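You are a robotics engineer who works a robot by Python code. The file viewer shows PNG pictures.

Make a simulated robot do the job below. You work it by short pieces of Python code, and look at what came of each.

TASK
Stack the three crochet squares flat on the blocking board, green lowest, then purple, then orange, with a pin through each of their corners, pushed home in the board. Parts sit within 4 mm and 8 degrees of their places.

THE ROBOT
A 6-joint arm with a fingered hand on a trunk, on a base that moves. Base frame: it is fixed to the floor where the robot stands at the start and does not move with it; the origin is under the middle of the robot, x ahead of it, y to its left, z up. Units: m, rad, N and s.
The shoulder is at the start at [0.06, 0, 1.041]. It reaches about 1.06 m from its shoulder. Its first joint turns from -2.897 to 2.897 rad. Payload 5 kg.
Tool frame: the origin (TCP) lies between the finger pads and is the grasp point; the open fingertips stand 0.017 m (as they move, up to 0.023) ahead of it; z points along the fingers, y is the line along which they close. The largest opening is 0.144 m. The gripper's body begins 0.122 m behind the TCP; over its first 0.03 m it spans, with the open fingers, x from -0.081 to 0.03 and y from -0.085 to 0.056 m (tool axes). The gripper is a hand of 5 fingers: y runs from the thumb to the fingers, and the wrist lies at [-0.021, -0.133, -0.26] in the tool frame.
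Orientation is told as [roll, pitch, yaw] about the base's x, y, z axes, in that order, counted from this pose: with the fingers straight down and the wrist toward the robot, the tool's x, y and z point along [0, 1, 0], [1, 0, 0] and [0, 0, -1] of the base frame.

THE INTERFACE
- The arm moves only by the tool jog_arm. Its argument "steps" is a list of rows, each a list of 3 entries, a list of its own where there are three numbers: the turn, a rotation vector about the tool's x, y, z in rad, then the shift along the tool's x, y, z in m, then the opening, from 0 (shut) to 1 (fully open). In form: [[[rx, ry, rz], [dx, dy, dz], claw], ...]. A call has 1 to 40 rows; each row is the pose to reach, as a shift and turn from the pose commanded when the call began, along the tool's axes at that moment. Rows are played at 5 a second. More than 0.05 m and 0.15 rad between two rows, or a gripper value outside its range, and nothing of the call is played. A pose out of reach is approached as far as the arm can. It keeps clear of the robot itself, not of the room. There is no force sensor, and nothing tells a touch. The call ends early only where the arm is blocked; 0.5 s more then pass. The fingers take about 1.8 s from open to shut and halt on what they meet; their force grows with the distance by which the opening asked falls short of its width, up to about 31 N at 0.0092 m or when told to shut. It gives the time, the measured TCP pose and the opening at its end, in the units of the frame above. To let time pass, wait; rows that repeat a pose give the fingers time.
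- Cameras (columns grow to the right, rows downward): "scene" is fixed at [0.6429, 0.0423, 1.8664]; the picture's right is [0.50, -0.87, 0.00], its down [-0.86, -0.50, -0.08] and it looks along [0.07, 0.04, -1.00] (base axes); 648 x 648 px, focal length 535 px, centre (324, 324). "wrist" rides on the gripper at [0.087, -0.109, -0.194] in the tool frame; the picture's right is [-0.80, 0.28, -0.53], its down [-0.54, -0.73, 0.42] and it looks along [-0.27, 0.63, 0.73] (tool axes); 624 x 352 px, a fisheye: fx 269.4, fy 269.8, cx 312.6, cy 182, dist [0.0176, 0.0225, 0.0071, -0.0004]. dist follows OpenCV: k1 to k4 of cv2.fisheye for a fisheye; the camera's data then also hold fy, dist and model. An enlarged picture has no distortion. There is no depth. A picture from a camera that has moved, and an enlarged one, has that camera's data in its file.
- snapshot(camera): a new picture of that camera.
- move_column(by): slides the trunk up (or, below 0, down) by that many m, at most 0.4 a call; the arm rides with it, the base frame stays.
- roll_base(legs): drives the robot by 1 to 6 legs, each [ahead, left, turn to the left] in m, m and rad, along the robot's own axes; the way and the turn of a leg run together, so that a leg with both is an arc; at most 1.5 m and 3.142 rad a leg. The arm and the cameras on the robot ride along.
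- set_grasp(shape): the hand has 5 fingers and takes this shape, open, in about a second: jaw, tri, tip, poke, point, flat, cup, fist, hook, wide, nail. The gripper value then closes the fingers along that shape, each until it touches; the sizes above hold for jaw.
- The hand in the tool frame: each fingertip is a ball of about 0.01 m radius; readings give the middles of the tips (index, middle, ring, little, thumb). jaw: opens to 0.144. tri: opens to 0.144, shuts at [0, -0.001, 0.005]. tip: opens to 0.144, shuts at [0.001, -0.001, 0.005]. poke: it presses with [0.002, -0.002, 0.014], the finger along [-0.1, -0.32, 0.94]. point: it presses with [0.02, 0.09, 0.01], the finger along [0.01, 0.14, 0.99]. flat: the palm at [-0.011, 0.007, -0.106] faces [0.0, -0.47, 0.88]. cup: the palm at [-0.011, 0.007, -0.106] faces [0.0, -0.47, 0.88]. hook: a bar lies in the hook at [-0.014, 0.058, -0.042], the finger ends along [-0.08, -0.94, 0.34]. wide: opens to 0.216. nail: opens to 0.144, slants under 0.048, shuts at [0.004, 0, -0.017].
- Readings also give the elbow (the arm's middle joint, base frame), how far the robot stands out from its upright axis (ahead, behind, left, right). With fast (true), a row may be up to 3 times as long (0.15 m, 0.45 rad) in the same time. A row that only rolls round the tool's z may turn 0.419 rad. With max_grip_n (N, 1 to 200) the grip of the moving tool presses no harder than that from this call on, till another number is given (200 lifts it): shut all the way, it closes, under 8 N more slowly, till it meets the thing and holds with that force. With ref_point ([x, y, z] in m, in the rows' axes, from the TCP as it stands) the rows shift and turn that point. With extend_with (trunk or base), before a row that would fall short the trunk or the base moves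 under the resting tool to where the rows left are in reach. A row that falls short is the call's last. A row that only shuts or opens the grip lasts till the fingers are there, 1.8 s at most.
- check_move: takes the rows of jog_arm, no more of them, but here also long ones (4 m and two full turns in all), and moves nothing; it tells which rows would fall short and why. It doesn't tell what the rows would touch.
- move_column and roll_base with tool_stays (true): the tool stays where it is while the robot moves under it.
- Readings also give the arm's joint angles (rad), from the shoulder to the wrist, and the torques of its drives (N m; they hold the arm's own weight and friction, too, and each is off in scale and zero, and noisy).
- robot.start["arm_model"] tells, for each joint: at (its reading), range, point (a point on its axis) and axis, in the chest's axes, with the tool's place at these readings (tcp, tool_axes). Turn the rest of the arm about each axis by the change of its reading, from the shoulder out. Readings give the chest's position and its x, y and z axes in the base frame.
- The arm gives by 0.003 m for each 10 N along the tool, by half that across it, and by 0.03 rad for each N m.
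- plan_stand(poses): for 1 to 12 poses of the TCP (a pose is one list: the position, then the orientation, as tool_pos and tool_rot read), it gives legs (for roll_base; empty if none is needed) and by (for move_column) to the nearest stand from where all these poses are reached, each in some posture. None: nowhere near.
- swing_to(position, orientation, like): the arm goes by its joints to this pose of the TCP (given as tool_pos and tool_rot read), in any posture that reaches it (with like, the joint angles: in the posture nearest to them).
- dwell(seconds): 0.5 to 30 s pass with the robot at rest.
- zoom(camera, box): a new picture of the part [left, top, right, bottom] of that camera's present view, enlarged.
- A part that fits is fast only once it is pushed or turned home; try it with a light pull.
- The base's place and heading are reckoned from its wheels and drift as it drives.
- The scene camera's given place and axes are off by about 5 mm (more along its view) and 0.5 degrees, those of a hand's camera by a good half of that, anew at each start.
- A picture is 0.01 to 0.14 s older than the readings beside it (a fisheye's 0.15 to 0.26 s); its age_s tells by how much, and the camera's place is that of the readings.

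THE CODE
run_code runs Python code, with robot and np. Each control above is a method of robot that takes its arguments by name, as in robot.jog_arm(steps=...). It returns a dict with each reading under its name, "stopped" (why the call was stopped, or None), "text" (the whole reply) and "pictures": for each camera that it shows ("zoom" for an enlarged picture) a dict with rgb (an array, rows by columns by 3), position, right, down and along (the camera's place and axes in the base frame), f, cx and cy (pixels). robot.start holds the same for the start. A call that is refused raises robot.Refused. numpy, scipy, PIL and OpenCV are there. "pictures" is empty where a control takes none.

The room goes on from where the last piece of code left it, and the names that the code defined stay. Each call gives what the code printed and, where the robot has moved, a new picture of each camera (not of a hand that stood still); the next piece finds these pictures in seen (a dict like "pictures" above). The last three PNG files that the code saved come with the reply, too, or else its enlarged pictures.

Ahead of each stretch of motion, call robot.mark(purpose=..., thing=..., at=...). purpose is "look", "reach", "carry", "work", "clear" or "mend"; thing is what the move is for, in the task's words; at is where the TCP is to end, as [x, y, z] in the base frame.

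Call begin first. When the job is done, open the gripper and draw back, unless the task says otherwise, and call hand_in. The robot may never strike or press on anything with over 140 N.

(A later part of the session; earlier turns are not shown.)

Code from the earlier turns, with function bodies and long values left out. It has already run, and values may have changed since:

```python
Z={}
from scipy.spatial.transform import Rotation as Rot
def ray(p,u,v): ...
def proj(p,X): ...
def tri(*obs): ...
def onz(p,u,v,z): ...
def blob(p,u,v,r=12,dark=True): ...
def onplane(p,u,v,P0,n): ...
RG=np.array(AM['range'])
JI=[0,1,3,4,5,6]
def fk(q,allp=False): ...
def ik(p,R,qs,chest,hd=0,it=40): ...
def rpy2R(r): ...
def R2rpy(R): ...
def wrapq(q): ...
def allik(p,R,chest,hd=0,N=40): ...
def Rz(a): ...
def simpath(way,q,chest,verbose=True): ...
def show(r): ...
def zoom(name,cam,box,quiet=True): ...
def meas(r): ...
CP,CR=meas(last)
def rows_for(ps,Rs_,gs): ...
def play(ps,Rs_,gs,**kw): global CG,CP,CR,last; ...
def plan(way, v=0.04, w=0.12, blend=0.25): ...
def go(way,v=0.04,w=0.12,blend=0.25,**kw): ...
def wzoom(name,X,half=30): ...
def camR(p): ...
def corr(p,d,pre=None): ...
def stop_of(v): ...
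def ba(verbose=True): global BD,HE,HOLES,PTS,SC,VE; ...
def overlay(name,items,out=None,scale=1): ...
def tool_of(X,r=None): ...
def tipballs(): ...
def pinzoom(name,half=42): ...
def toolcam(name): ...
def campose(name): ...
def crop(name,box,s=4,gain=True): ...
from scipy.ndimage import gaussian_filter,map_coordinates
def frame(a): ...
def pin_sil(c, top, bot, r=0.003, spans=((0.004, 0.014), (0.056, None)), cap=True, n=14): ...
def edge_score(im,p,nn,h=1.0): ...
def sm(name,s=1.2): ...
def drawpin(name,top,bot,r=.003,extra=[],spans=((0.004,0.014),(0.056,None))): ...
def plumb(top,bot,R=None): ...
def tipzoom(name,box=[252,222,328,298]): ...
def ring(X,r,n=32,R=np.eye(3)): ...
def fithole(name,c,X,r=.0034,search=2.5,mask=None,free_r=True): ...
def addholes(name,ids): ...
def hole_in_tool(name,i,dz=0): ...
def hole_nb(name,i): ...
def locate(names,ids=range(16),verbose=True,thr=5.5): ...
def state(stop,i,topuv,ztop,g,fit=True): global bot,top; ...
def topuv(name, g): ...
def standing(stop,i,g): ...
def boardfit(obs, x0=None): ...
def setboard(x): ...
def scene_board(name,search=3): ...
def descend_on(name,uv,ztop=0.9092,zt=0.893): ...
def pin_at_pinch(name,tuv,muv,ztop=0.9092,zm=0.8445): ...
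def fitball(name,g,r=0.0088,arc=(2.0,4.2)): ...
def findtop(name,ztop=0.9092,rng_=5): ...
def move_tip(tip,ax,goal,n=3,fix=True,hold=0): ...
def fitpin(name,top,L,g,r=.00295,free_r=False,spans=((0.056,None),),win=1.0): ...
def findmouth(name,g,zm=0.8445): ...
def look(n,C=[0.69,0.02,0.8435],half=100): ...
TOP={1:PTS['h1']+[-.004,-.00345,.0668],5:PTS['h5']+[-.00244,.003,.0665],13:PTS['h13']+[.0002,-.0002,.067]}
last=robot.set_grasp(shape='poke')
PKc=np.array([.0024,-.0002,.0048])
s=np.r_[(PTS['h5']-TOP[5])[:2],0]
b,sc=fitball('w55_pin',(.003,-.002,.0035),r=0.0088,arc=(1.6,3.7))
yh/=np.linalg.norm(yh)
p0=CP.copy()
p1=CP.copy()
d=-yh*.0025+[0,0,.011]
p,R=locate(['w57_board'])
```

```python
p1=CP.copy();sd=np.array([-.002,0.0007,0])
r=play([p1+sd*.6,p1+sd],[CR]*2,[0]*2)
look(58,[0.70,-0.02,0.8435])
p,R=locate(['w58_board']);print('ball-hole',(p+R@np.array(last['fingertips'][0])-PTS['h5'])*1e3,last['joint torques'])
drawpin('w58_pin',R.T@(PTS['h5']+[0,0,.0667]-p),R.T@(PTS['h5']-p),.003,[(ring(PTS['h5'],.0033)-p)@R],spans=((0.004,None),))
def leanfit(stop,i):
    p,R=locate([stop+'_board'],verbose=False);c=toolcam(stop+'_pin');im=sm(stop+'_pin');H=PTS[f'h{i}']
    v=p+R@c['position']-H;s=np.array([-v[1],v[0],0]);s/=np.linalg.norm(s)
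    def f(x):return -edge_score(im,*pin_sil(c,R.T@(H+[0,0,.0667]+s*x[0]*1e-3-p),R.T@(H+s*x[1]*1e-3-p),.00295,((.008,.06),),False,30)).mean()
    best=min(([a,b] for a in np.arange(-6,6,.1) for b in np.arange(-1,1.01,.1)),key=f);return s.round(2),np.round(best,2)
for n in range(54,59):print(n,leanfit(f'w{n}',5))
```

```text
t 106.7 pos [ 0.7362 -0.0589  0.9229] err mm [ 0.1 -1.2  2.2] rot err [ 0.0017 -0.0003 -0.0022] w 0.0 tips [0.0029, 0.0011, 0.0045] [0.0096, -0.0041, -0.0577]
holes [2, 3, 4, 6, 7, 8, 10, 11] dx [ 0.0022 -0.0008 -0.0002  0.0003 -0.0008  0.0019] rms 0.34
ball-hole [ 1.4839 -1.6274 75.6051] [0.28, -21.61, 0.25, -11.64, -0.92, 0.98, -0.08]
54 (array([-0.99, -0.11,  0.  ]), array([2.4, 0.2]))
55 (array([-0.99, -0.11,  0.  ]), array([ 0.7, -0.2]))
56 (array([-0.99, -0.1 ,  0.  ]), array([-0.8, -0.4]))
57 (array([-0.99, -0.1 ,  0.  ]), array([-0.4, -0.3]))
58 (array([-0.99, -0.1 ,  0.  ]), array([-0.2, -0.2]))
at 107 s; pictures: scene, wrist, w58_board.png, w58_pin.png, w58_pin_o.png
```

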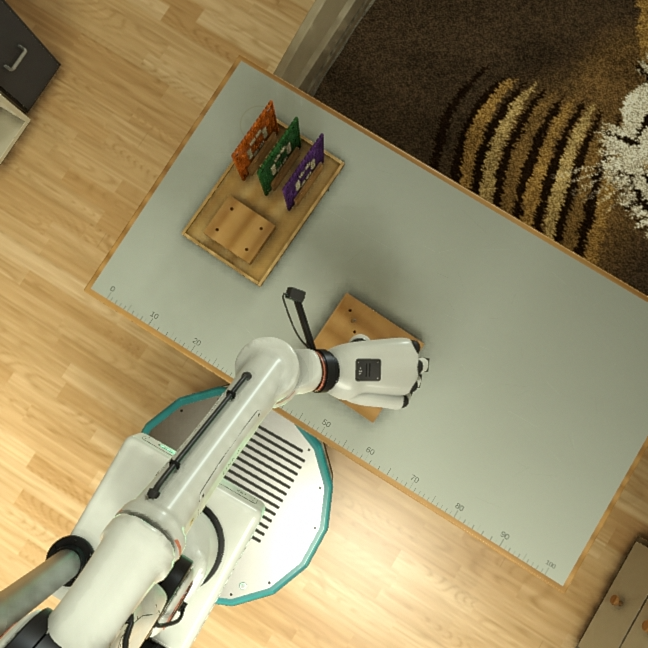

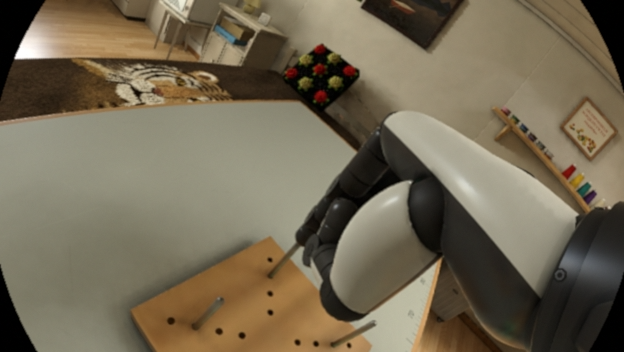

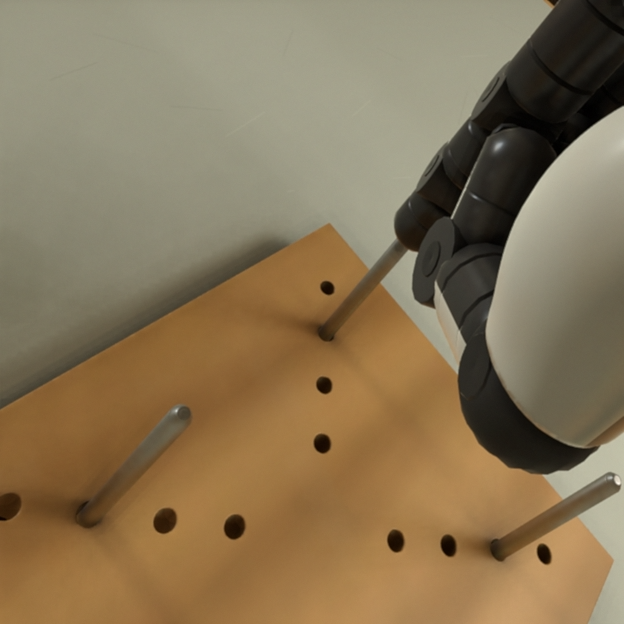

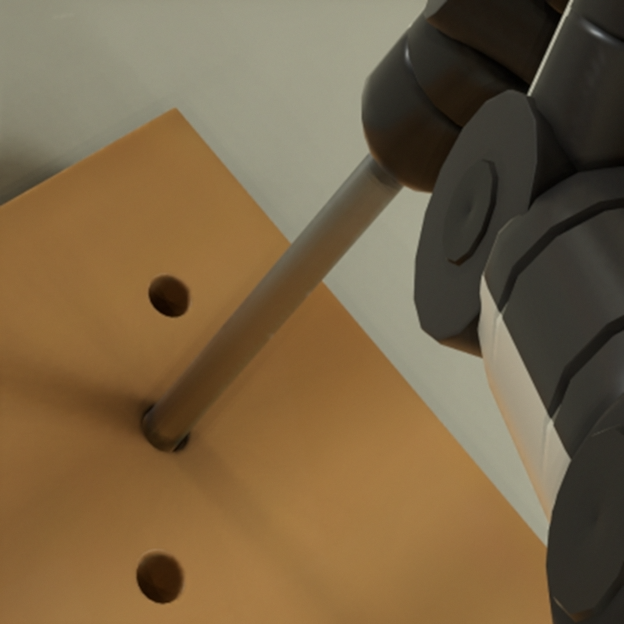

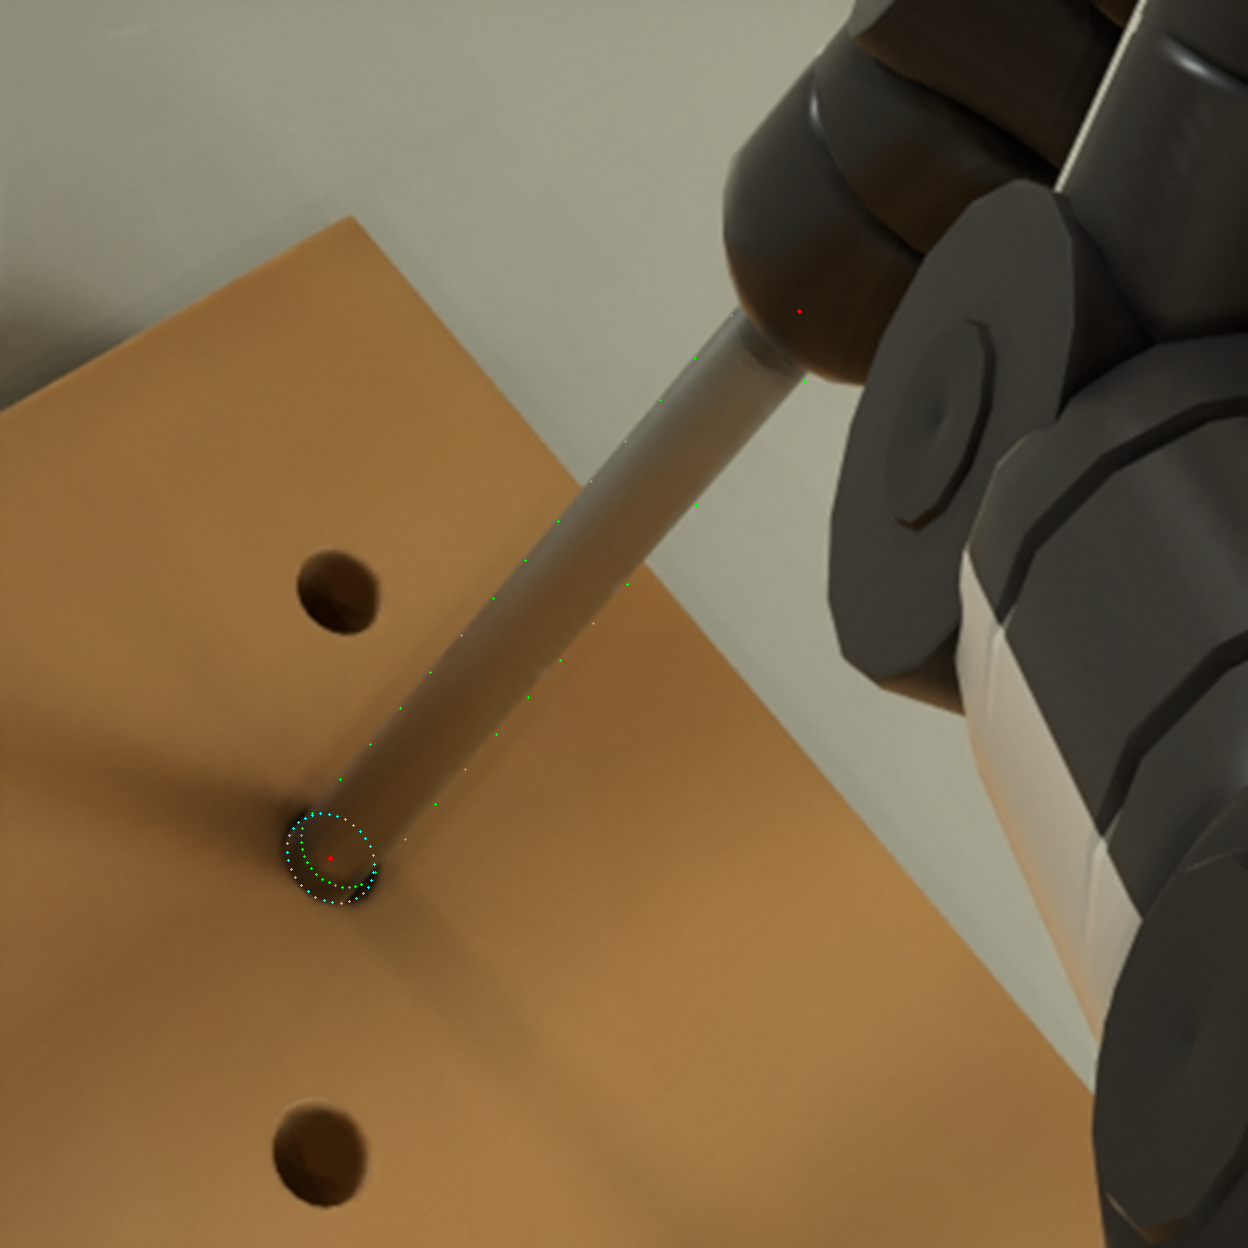

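```python
last=robot.dwell(seconds=0.5)
look(59,[0.70,-0.02,0.8435])
p,R=locate(['w59_board']);print('ball-hole',(p+R@np.array(last['fingertips'][0])-PTS['h5'])*1e3,last['joint torques'])
print(leanfit('w59',5))
drawpin('w59_pin',R.T@(PTS['h5']+[0,0,.0667]-p),R.T@(PTS['h5']-p),.003,[(ring(PTS['h5'],.0033)-p)@R],spans=((0.004,None),))
```

```text
holes [2, 3, 4, 6, 7, 8, 10, 11] dx [ 0.0009 -0.0008 -0.0001  0.0003 -0.0011  0.0023] rms 0.4
ball-hole [ 0.1823 -1.7472 75.6048] [0.13, -21.1, 0.25, -11.75, -0.83, 1.1, -0.07]
(array([-0.99, -0.11,  0.  ]), array([ 1., -0.]))
at 107 s; pictures: scene, wrist, w59_board.png, w59_pin.png, w59_pin_o.png
```

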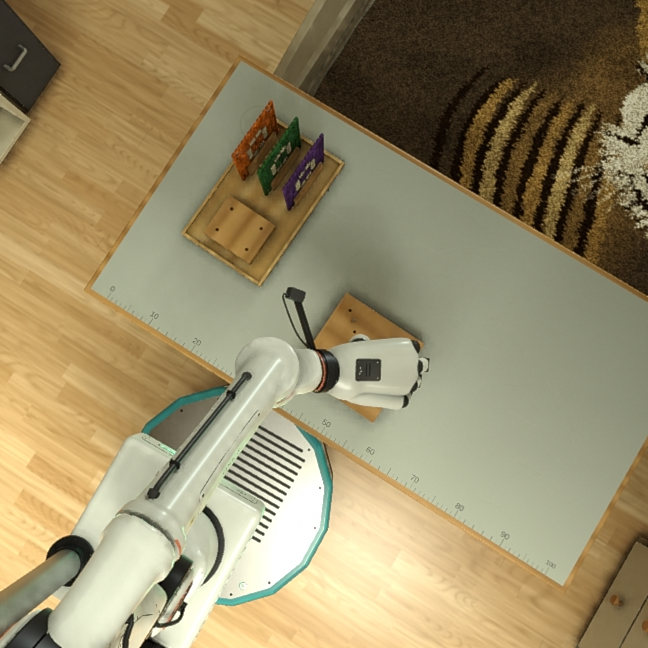

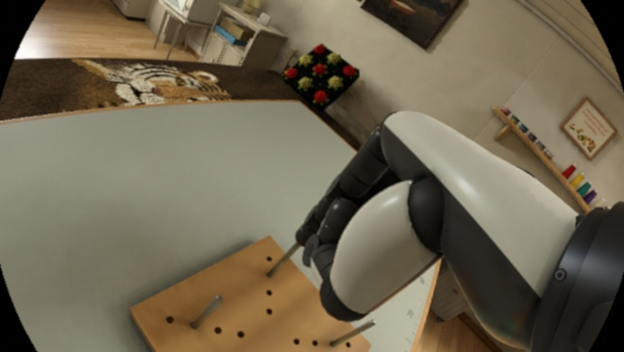

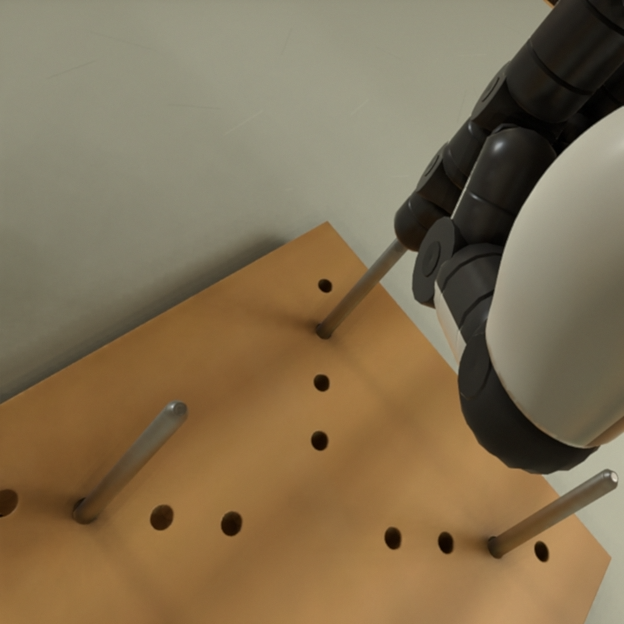

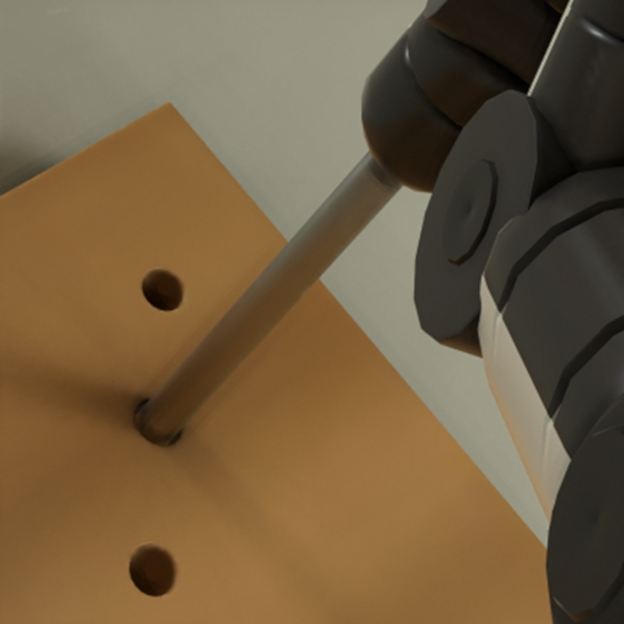

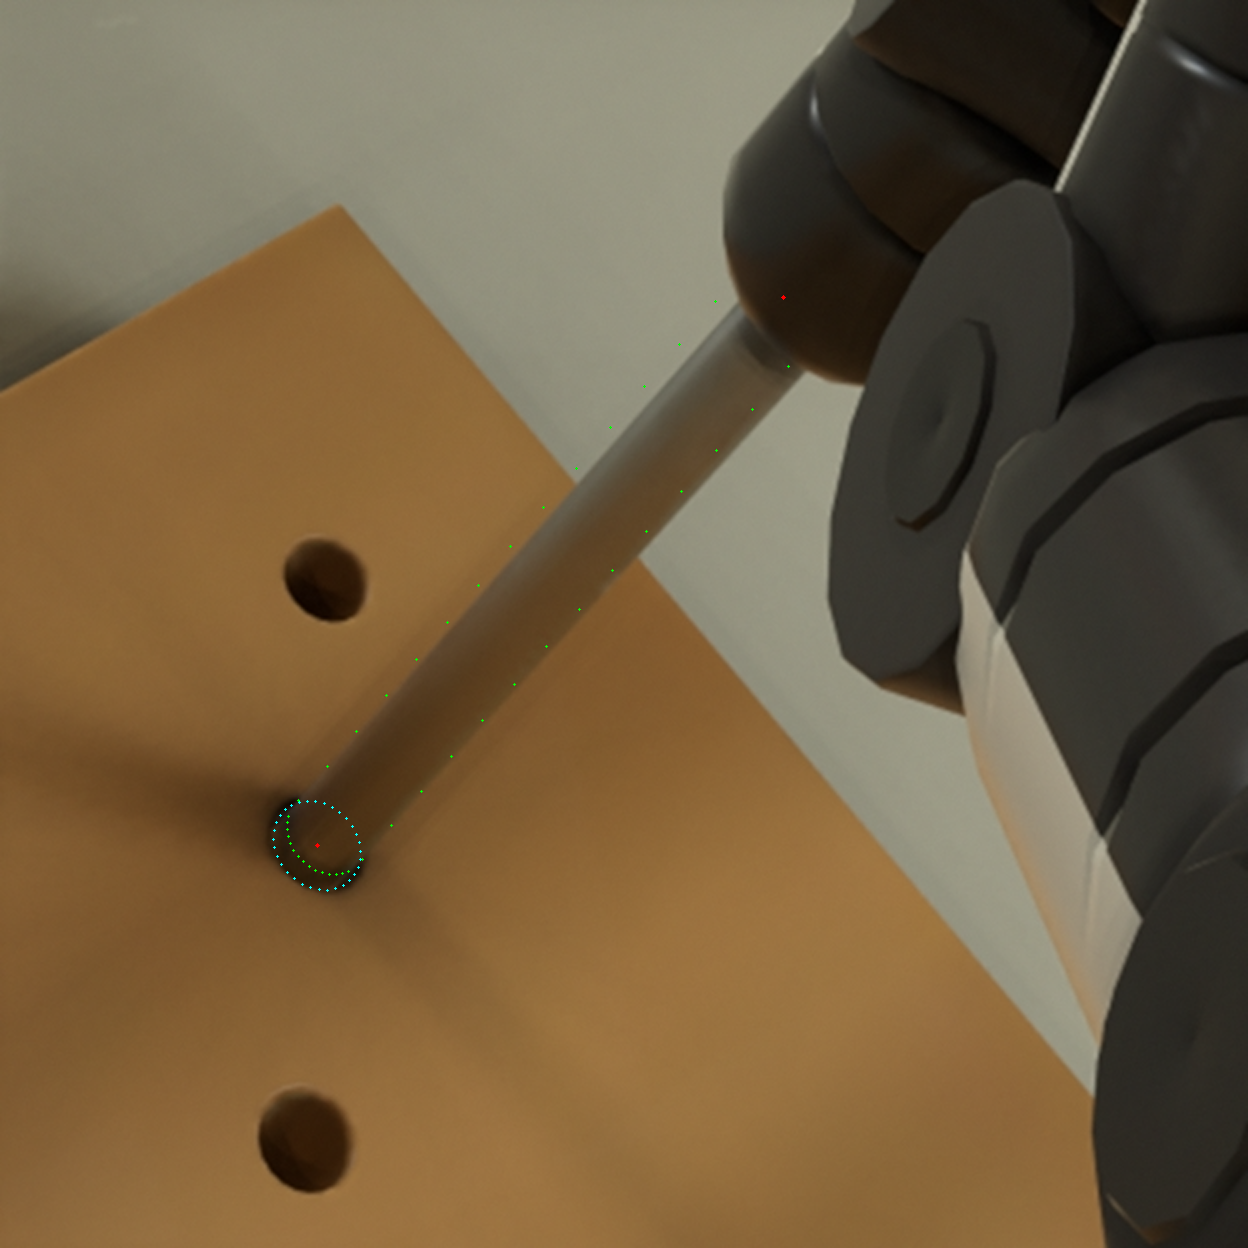

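```python
p0=CP+[.0006,0,0]
off=p+R@PKc-TOP[1]
goal=CP-off+[0,0,.0135]
robot.mark(purpose='reach',thing='far left pin',at=(goal-[0,0,.005]).tolist())
ps=[p0+[0,0,.002],p0+[0,0,.005],p0+[0,0,.012],p0*.8+goal*.2+[0,0,.02],p0*.5+goal*.5+[0,0,.022],p0*.2+goal*.8+[0,0,.017],goal+[0,0,.007],goal+[0,0,.001],goal,goal,goal]
r=play(ps,[CR]*len(ps),[0]*len(ps))
look(60,[0.71,0.01,0.8435])
p,R=locate(['w60_board']);off=p+R@PKc-TOP[1];print('ball-top',off*1e3,last['joint torques'])
```

```text
t 109.5 pos [0.7397 0.0382 0.9256] err mm [-0.5 -1.3 -0.5] rot err [ 0.0017 -0.0002  0.0008] w 0.0 tips [0.0036, -0.0002, 0.004] [0.0096, -0.0041, -0.0577]
holes [0, 2, 14] dx [ 0.001  -0.0007 -0.0003 -0.0001 -0.0003  0.0002] rms 0.2
ball-top [-0.0882 -0.441  10.9103] [-0.13, -25.19, 0.45, -13.06, -1.31, 1.04, -0.01]
at 110 s; pictures: scene, wrist, w60_board.png, w60_pin.png
```

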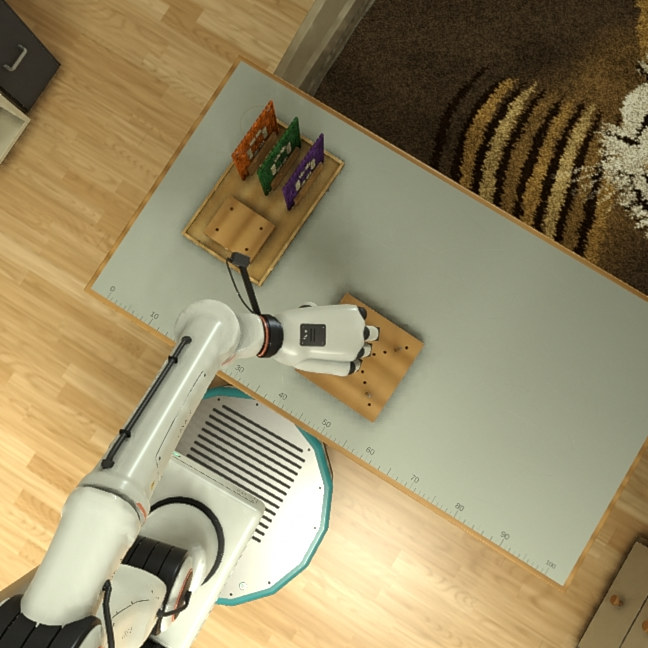

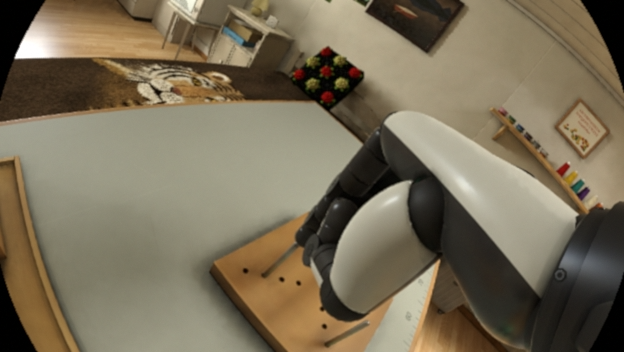

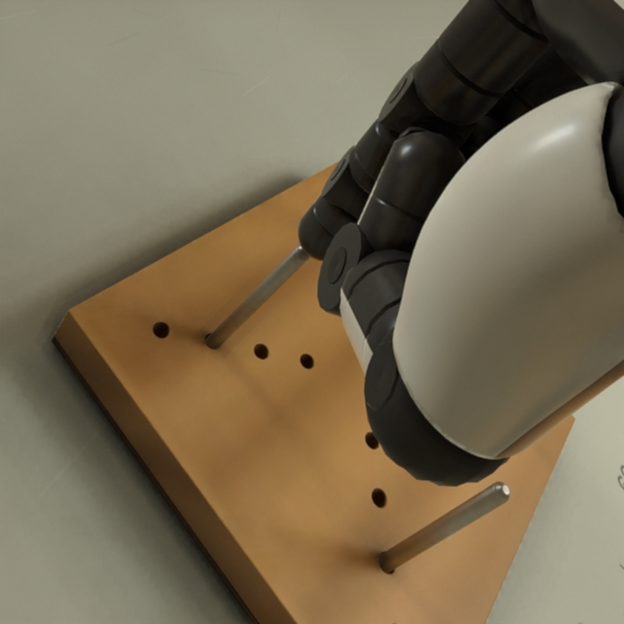

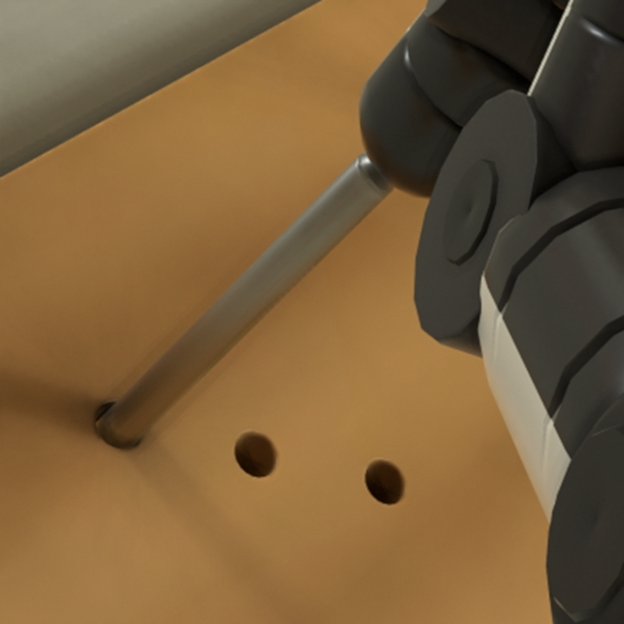

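```python
s=np.r_[(PTS['h1']-TOP[1])[:2],0];p0=CP.copy()
robot.mark(purpose='work',thing='far left pin',at=(CP+s-[0,0,.003]).tolist())
ps=[p0-[0,0,.002],p0-[0,0,.005],p0-[0,0,.0065]+s*.3,p0-[0,0,.0065]+s*.6,p0-[0,0,.0055]+s*.85,p0-[0,0,.0045]+s*.85,p0-[0,0,.0045]+s*.85]
r=play(ps,[CR]*len(ps),[0]*len(ps))
look(61,[0.71,0.01,0.8435])
p1,R1=locate(['w61_board']);print('moved',(p1+R1@PKc-p-R@PKc)*1e3,'wanted',s*1e3,last['joint torques'])
print(leanfit('w60',1),leanfit('w61',1))
```

```text
t 111.1 pos [0.7438 0.0426 0.9222] err mm [0.2 0.1 0.6] rot err [ 0.0017 -0.0003 -0.0012] w 0.0 tips [0.0027, 0.0023, 0.0047] [0.0096, -0.0041, -0.0577]
holes [0, 2, 3, 14] dx [-0.0008 -0.0016 -0.0003 -0.0002  0.      0.0006] rms 0.38
moved [ 1.8804  4.4345 -3.0761] wanted [4.   3.45 0.  ] [0.12, -22.37, 0.4, -12.06, -1.04, 1.08, -0.08]
(array([-0.99, -0.13,  0.  ]), array([4.1, 0.3])) (array([-0.99, -0.11,  0.  ]), array([ 1.8, -0.1]))
at 111 s; pictures: scene, wrist, w61_board.png, w61_pin.png
```

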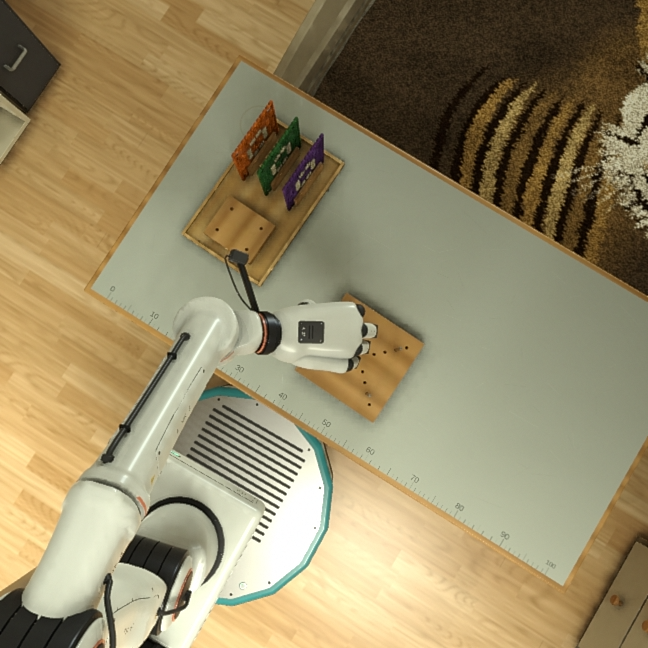

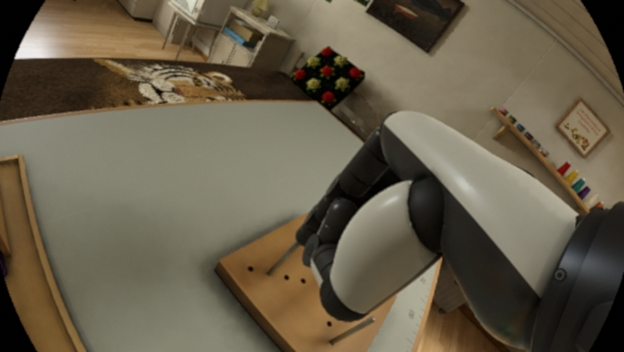

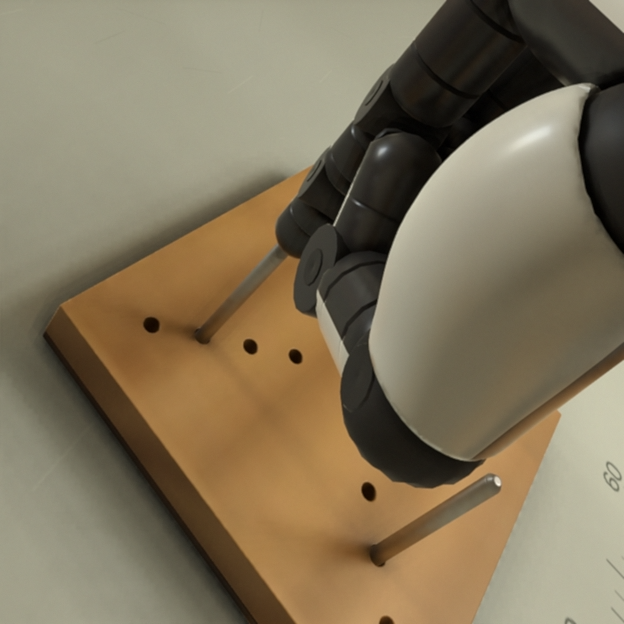

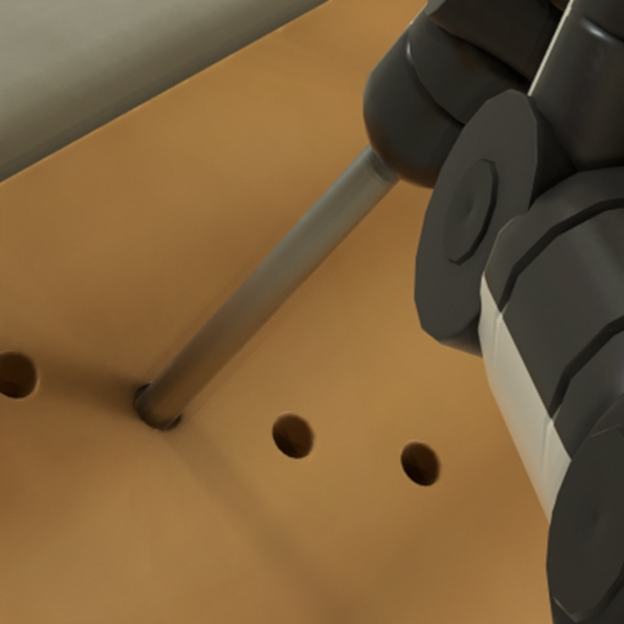

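```python
zoom('s61','scene',[220,90,350,220])
zoom('s61b','scene',[250,105,320,205])
zoom('s61c','scene',[288,283,428,423])
```

```text
at 111 s; pictures: s61.png, s61b.png, s61c.png
```

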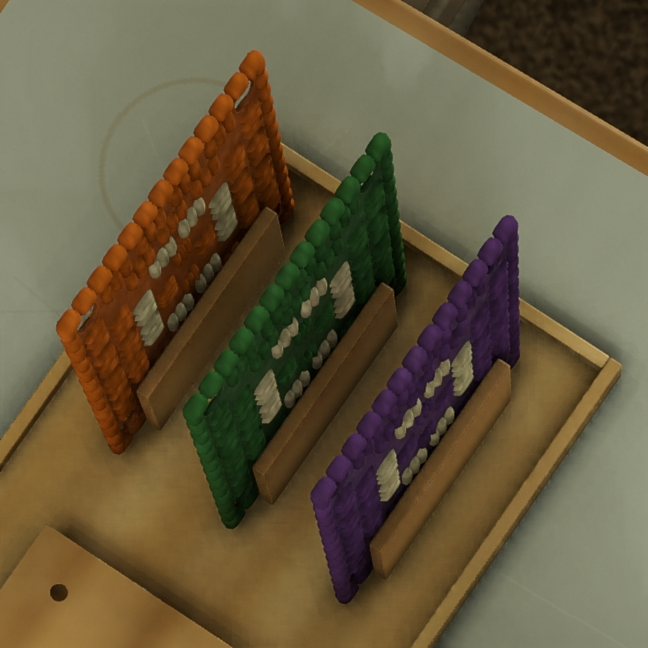

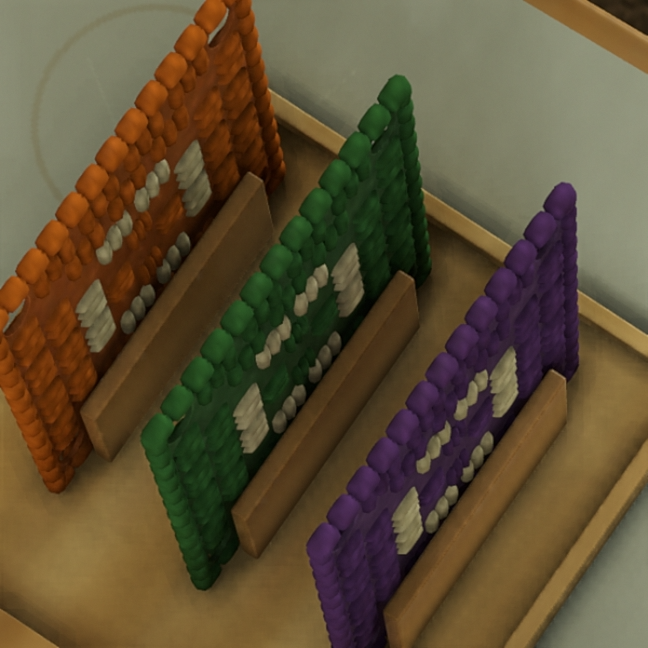

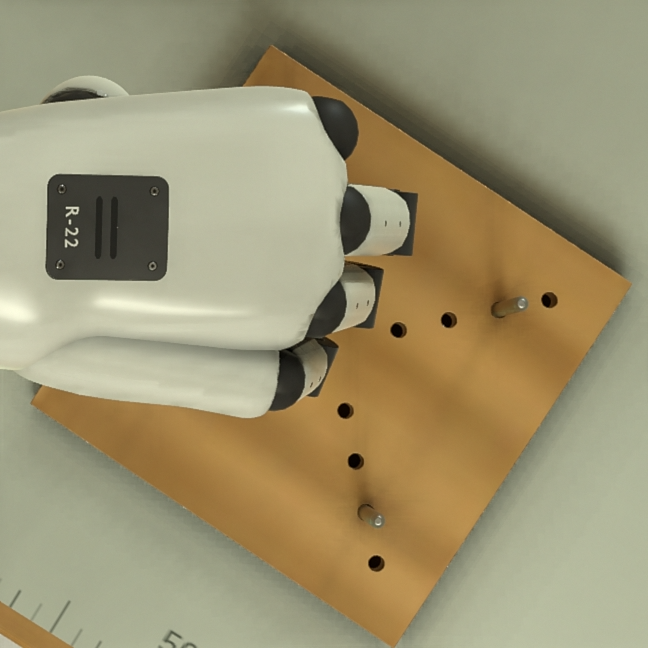

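```python
c=corr(Z['s61c'],SC)
for i,uv in [(5,(521.5,303)),(9,(377.5,521.5))]:print(i,((onz(c,*uv,BD[2]+.0668)-PTS[f'h{i}'])*1e3).round(1))
c=corr(Z['s61'],SC);SQ={}
for k,a,b in [('orange',(69,326),(252,62)),('green',(195,408),(380,143)),('purple',(323,493),(508,226))]:
    A_,B_=onz(c,*a,0.9495),onz(c,*b,0.9495);SQ[k]=((A_+B_)/2,np.arctan2(*(B_-A_)[[1,0]]));print(k,A_,B_,np.linalg.norm(B_-A_),SQ[k])
for k,a,b in [('orange',(68,315),(310,11)),('green',(196,395),(380,76)),('purple',(324,480),(449,136)),('purple far',(506,209),(552,140))]:
    print(k,tri((corr(Z['sq'],SC),*a),(corr(Z['w_pins'],HE,VE['w']),*b)))
chest=np.array(last['chest position']);qn=np.array(last['joint angles'])
Rs=rpy2R([0,0,SQ['green'][1]+np.pi/2]);G=SQ['green'][0]
for dz in (0,.05):
  for tilt in (0,.2):
    Rt=Rs@Rot.from_rotvec([0,-tilt,0]).as_matrix()
    print(dz,tilt,Rt[:,2],[ (ik(np.r_[SQ[k][0][:2],z],Rt,[0,1,0,.6,.1,1.7,-2],chest+[0,0,dz],0.006)[0][3]).round(2) for k in ('green','orange') for z in (.94,.985)])
```

```text
5 [ 0.3  0.  66.8]
9 [-0.8  0.2 66.8]
orange [0.8917 0.3685 0.9495] [1.0085 0.3607 0.9495] 0.11705645662750232 (array([0.9501, 0.3646, 0.9495]), np.float64(-0.06688956474440345))
green [0.8877 0.3142 0.9495] [1.0048 0.3056 0.9495] 0.11740130666920442 (array([0.9463, 0.3099, 0.9495]), np.float64(-0.07412461452531448))
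purple [0.8832 0.2592 0.9495] [1.0006 0.2504 0.9495] 0.11764183395838933 (array([0.9419, 0.2548, 0.9495]), np.float64(-0.07456212916717626))
orange (array([0.8867, 0.366 , 0.9505]), [0.0001, 0.0001])
green (array([0.8839, 0.3125, 0.9488]), [0.0007, 0.0007])
purple (array([0.8794, 0.2567, 0.9502]), [0.0002, 0.0002])
purple far (array([0.9972, 0.2498, 0.9502]), [0.0005, 0.0005])
0 0 [ 0.  0. -1.] [np.float64(0.72), np.float64(0.59), np.float64(0.61), np.float64(0.43)]
0 0.2 [ 0.1981 -0.0147 -0.9801] [np.float64(1.1), np.float64(1.03), np.float64(1.04), np.float64(0.96)]
0.05 0 [ 0.  0. -1.] [np.float64(0.81), np.float64(0.73), np.float64(0.71), np.float64(0.62)]
0.05 0.2 [ 0.1981 -0.0147 -0.9801] [np.float64(1.16), np.float64(1.11), np.float64(1.1), np.float64(1.04)]
at 111 s; pictures: none, as the robot has not moved
```

```python
p0=CP+[.0012,.0003,0]
ps=[p0,p0,p0+[0,0,.002],p0+[0,0,.006]]
robot.mark(purpose='work',thing='far left pin',at=p0.tolist())
r=play(ps,[CR]*4,[0]*4)
robot.mark(purpose='reach',thing='green square',at=[0.946,0.31,0.94])
r=go([(CP+[0.002,0.002,.03],CR,0),([.775,.09,1.01],rpy2R([0,0,-0.75]),0)],v=0.04)
last=robot.set_grasp(shape='tri');show(last);CG=1.0
```

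```text
t 112.4 pos [0.7433 0.044  0.9279] err mm [-1.5  1.2  0.3] rot err [ 0.0017 -0.0003 -0.0012] w 0.0 tips [0.0037, 0.0012, 0.0059] [0.0096, -0.0041, -0.0577]
t 114.8 pos [0.7734 0.0905 1.009 ] err mm [-1.6  0.5 -1. ] rot err [ 0.0029 -0.0013  0.001 ] w 0.0 tips [0.0037, 0.0012, 0.0059] [0.0096, -0.0041, -0.0577]
stopped None
clock 115.7
tool_pos [0.7737, 0.0903, 1.0088]
tool_rot [0.001, 0.003, -0.749]
grip_width 0.1344
fingertips [[0.0111, 0.0741, 0.0071], [-0.0132, 0.0781, 0.0064], [-0.0368, -0.0098, -0.0774], [-0.052, -0.0119, -0.087], [0.0015, -0.0792, 0.0043]]
joint angles [-0.101, -0.007, 0.0, 1.979, -0.918, 0.965, 0.972]
chest position [0.1746, 0.1177, 1.0415]
robot x, y, heading [0.1721, 0.1176, 0.006]
at 116 s; pictures: scene, wrist
```

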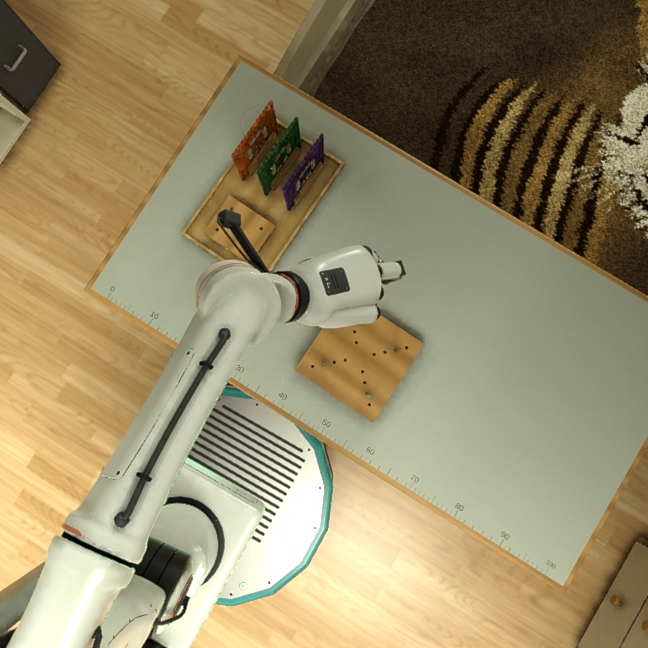

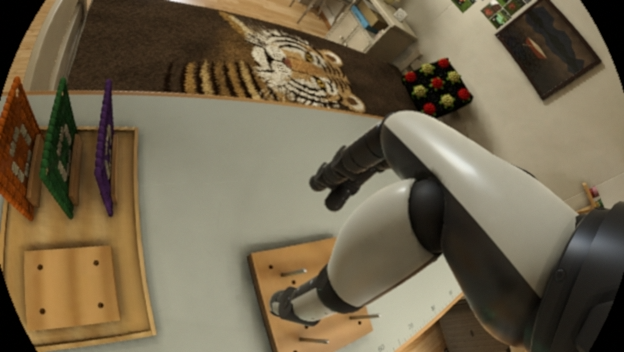

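```python
from scipy.interpolate import CubicSpline,PchipInterpolator
CH0=np.array([0.1748,0.1185,1.041]);HD=0.005
def fkw(q):
    p,R=fk(q);return CH0+Rz(HD)@p,Rz(HD)@R
def jplan(way,seeds=None,v=0.045,w=0.135,ramp=2):
    q=ik(CP,CR,last['joint angles'],CH0,HD)[0];Q=[q];G=[CG]
    for k,(p,R,g) in enumerate(way):
        q,er,sv=ik(p,R,q if not seeds or seeds[k] is None else seeds[k],CH0,HD);assert er<1e-4,(k,er);Q.append(q);G.append(g)
    Q=np.array(Q);s=np.r_[0,np.cumsum(np.sqrt(np.linalg.norm(np.diff(Q,axis=0),axis=1)))]
    sp=PchipInterpolator(s,Q);ss=np.linspace(0,s[-1],600);F=[fkw(sp(x)) for x in ss]
    dl=[max(np.linalg.norm(F[i+1][0]-F[i][0])/v,np.linalg.norm(Rot.from_matrix(F[i][1].T@F[i+1][1]).as_rotvec())/w,np.abs(sp(ss[i+1])-sp(ss[i])).max()/.16) for i in range(len(ss)-1)]
    L=np.r_[0,np.cumsum(dl)];n=int(np.ceil(L[-1]+ramp));vel=np.ones(n)
    for i in range(ramp):vel[i]=vel[-1-i]=(i+1)/(ramp+1)
    t=np.cumsum(vel)/vel.sum()*L[-1];x=np.interp(t,L,ss)
    ps=[fkw(sp(a))[0] for a in x];Rs_=[fkw(sp(a))[1] for a in x];ps[-1]=np.array(way[-1][0]);Rs_[-1]=way[-1][1]
    assert np.all((sp(x)[:,JI]>RG[JI,0])&(sp(x)[:,JI]<RG[JI,1]))
    return ps,Rs_,list(np.interp(x,s,G)),sp(x)
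TILT=0.12
def sq_grasp(k):
    Rg=rpy2R([0,0,SQ[k][1]+np.pi/2])@Rot.from_rotvec([0,-TILT,0]).as_matrix()
    return np.r_[SQ[k][0][:2],0.939],Rg
pg,Rg=sq_grasp('green')
ps,Rs_,gs,qs=jplan([(pg+[-.03,-.035,.08],rpy2R([0,-.12,1.1]),0.25),(pg+[0,0,.045],Rg,0.17)],seeds=[[0,.7,0,1.2,.1,1.3,-1.6],None])
for a,b,c_,d in zip(ps,Rs_,gs,qs):print(a.round(3),R2rpy(b).round(2),round(c_,2),d.round(2))
print(robot.check_move(steps=rows_for(ps,Rs_,gs))['text'])
```

```text
[0.773 0.093 1.007] [-0.01  0.02 -0.73] 0.99 [-0.1   0.    0.    1.97 -0.89  0.97  0.92]
[0.77  0.1   1.002] [-0.03  0.07 -0.68] 0.97 [-0.09  0.02  0.    1.95 -0.82  0.97  0.82]
[0.767 0.111 0.995] [-0.04  0.13 -0.6 ] 0.94 [-0.08  0.04  0.    1.93 -0.73  0.98  0.66]
[0.765 0.123 0.991] [-0.04  0.19 -0.51] 0.91 [-0.07  0.06  0.    1.9  -0.63  0.98  0.51]
[0.765 0.135 0.987] [-0.03  0.24 -0.41] 0.88 [-0.06  0.08  0.    1.87 -0.54  0.99  0.35]
[0.766 0.147 0.986] [-0.01  0.28 -0.31] 0.85 [-0.05  0.11  0.    1.85 -0.45  1.    0.2 ]
[0.768 0.159 0.985] [ 0.02  0.3  -0.2 ] 0.82 [-0.04  0.13  0.    1.82 -0.36  1.01  0.04]
[0.772 0.17  0.985] [ 0.05  0.32 -0.09] 0.79 [-0.04  0.15  0.    1.79 -0.27  1.02 -0.11]
[0.778 0.182 0.987] [0.09 0.32 0.03] 0.75 [-0.03  0.18  0.    1.75 -0.18  1.03 -0.27]
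[0.786 0.194 0.989] [0.13 0.3  0.14] 0.72 [-0.02  0.21  0.    1.72 -0.1   1.04 -0.43]
[0.795 0.205 0.992] [0.15 0.28 0.26] 0.68 [-0.02  0.23  0.    1.69 -0.02  1.05 -0.58]
[0.805 0.215 0.996] [0.18 0.24 0.37] 0.64 [-0.01  0.26  0.    1.65  0.06  1.07 -0.74]
[0.817 0.226 1.   ] [0.19 0.19 0.48] 0.6 [-0.01  0.3   0.    1.61  0.14  1.09 -0.89]
[0.831 0.236 1.004] [0.18 0.13 0.59] 0.55 [-0.    0.33  0.    1.56  0.21  1.11 -1.05]
[0.847 0.246 1.009] [0.17 0.07 0.7 ] 0.5 [-0.    0.37  0.    1.51  0.27  1.13 -1.2 ]
[0.864 0.255 1.013] [0.14 0.01 0.81] 0.45 [ 0.    0.41  0.    1.46  0.33  1.16 -1.36]
[0.882 0.264 1.017] [ 0.1  -0.05  0.92] 0.38 [ 0.    0.45  0.    1.4   0.39  1.19 -1.51]
[0.903 0.272 1.019] [ 0.04 -0.1   1.03] 0.31 [ 0.    0.51  0.    1.32  0.42  1.23 -1.66]
[0.924 0.277 1.018] [-0.03 -0.13  1.15] 0.24 [ 0.    0.58  0.    1.22  0.43  1.28 -1.8 ]
[0.938 0.288 1.012] [-0.08 -0.12  1.27] 0.22 [-0.01  0.65  0.    1.12  0.4   1.35 -1.91]
[0.945 0.301 1.001] [-0.12 -0.08  1.4 ] 0.2 [-0.04  0.73  0.    1.01  0.33  1.43 -2.  ]
[0.947 0.308 0.991] [-0.12 -0.03  1.47] 0.18 [-0.07  0.78  0.    0.93  0.25  1.49 -2.03]
[0.946 0.31  0.984] [-0.12 -0.    1.5 ] 0.17 [-0.08  0.81  0.    0.89  0.21  1.52 -2.04]
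every row is in reach
fingertips at the last pose, as now bent (base frame): [[0.94, 0.392, 0.978], [0.964, 0.391, 0.98], [0.971, 0.298, 1.066], [0.986, 0.295, 1.077], [0.94, 0.227, 0.981]]
at 118 s; pictures: scene, wrist
```

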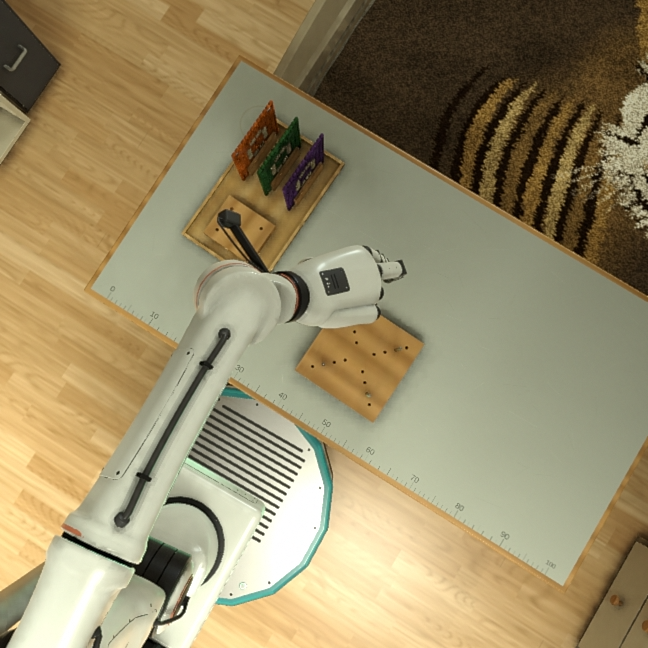

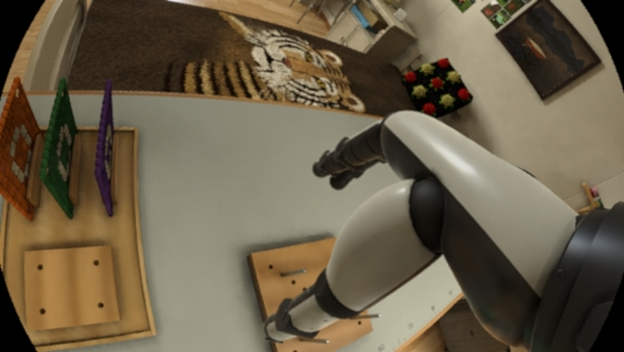

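```python
ps,Rs_,gs,qs=jplan([([.82,.19,1.03],rpy2R([0,0.08,0.25]),0.5),(pg+[-.02,-.025,.082],rpy2R([-.08,-.06,1.2]),0.22),(pg+[0,0,.045],Rg,0.17)],seeds=[[0,.2,0,1.7,-.1,1.0,-.5],[0,.7,0,1.2,.1,1.3,-1.6],None])
print(len(ps),np.array(ps)[:,2].round(3))
r=play(ps+[ps[-1]],Rs_+[Rs_[-1]],gs+[gs[-1]]);print(last['fingertips'],last['joint angles'])
wzoom('w62_sq',pg+[0,0,-.02],85)
```

```text
22 [1.008 1.004 1.001 1.    1.002 1.005 1.009 1.015 1.021 1.027 1.033 1.036 1.037 1.037 1.035 1.033 1.03  1.025 1.018 1.005 0.992 0.984]
t 124.8 pos [0.9444 0.3108 0.9837] err mm [-1.9  0.9 -0.3] rot err [ 0.0011  0.0019 -0.0047] w 0.0255 tips [0.0124, 0.0214, 0.0058] [0.0002, -0.0215, 0.0035]
[[0.0124, 0.0214, 0.0058], [-0.0122, 0.0215, 0.0048], [-0.0353, -0.01, -0.0787], [-0.052, -0.0119, -0.087], [0.0002, -0.0215, 0.0035]] [-0.079, 0.796, 0.0, 0.902, 0.209, 1.515, -2.033]
at 125 s; pictures: scene, wrist, w62_sq.png
```

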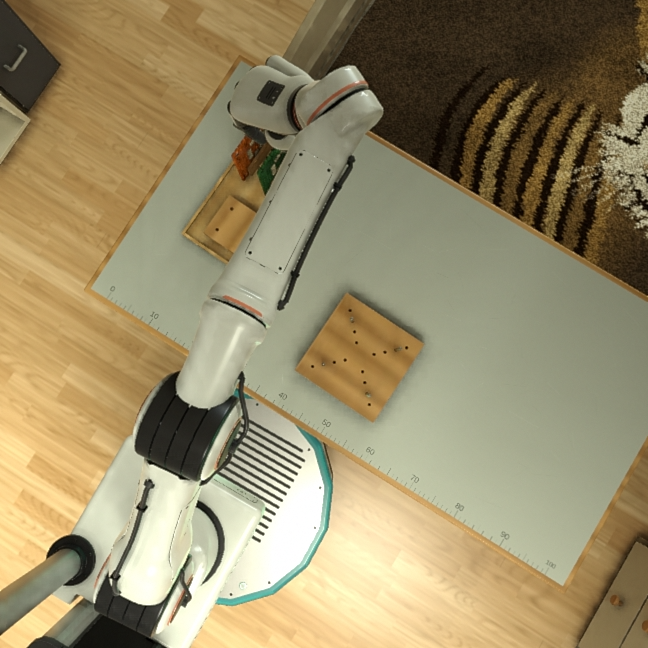

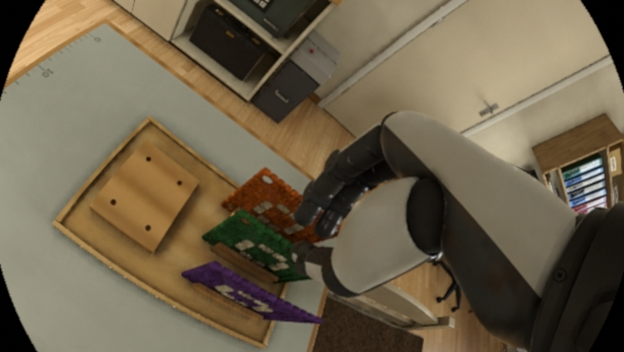

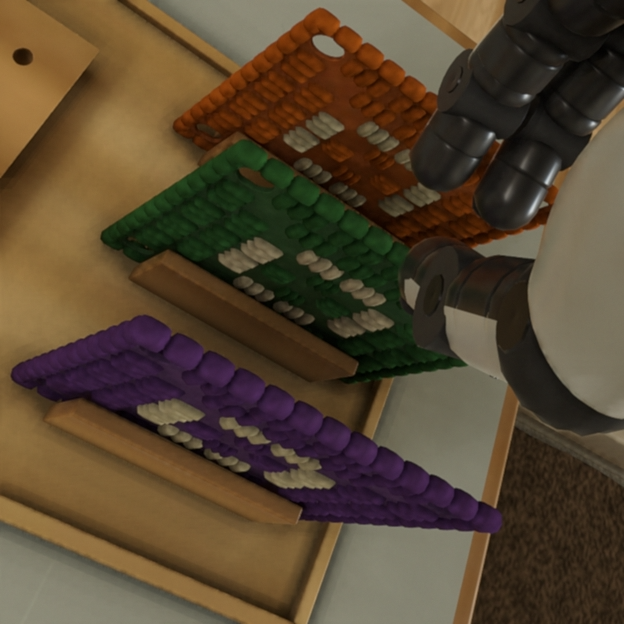

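```python
def sq_axes(k):
    e=np.array([np.cos(SQ[k][1]),np.sin(SQ[k][1]),0]);return e,np.array([-e[1],e[0],0])
cw=corr(Z['w62_sq'],HE);cs=corr(Z['s61'],SC)
for k,a,b in [('green',(195,408),(245,150)),('purple',(323,493),(146,330)),('purple far',(508,226),(488,518)),('orange',(69,326),(320,20))]:
    X,e_=tri((cs,*a),(cw,*b));print(k,X,e_,'wrist only',onz(cw,*b,.9495),'scene only',onz(cs,*a,.9495))
overlay('w62_sq',[('line',[SQ[k][0]-sq_axes(k)[0]*.0587,SQ[k][0]+sq_axes(k)[0]*.0587],0,(255,255,0)) for k in SQ])
def pintops(name,guess=None):
    zoom(name,'scene',[298,295,418,415]);c=corr(Z[name],SC);im=sm(name,1.0);out={}
    g=Z[name]['rgb'].astype(float);met=gaussian_filter(g[...,2]-0.55*g[...,0],2.0)
    for i in (1,5,9,13):
        H=PTS[f'h{i}']+[0,0,.0668];gg=np.arange(-6,6.01,.2);XY=np.array([[a,b,0] for a in gg for b in gg])*1e-3+H
        uv=proj(c,XY);sc=map_coordinates(met,[uv[:,1]-.5,uv[:,0]-.5],order=1);out[i]=XY[sc.argmax()]
        print(i,((out[i]-H)[:2]*1e3).round(1),round(sc.max(),1),end=' | ')
    overlay(name,[('ring',X,.0045,(0,255,0)) for X in out.values()],scale=2);return out
TOP=pintops('s62')
```

```text
green [0.8891 0.3141 0.9497] [0.0014, 0.0014] wrist only [0.8906 0.3142 0.9495] scene only [0.8877 0.3142 0.9495]
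purple [0.7956 0.1777 1.2852] [0.0002, 0.0002] wrist only [0.887  0.2594 0.9495] scene only [0.8832 0.2592 0.9495]
purple far [0.998  0.2488 0.9561] [0.0, 0.0] wrist only [1.0034 0.2501 0.9495] scene only [1.0006 0.2504 0.9495]
orange [0.8941 0.3693 0.9471] [0.0017, 0.0017] wrist only [0.8952 0.3677 0.9495] scene only [0.8917 0.3685 0.9495]
1 [-2.   2.4] 33.5 | 5 [-1.  -0.8] 33.8 | 9 [-1.2 -0.4] 44.7 | 13 [-1.  -0.8] 40.7 |
at 125 s; pictures: w62_sq_o.png, s62.png, s62_o.png
```

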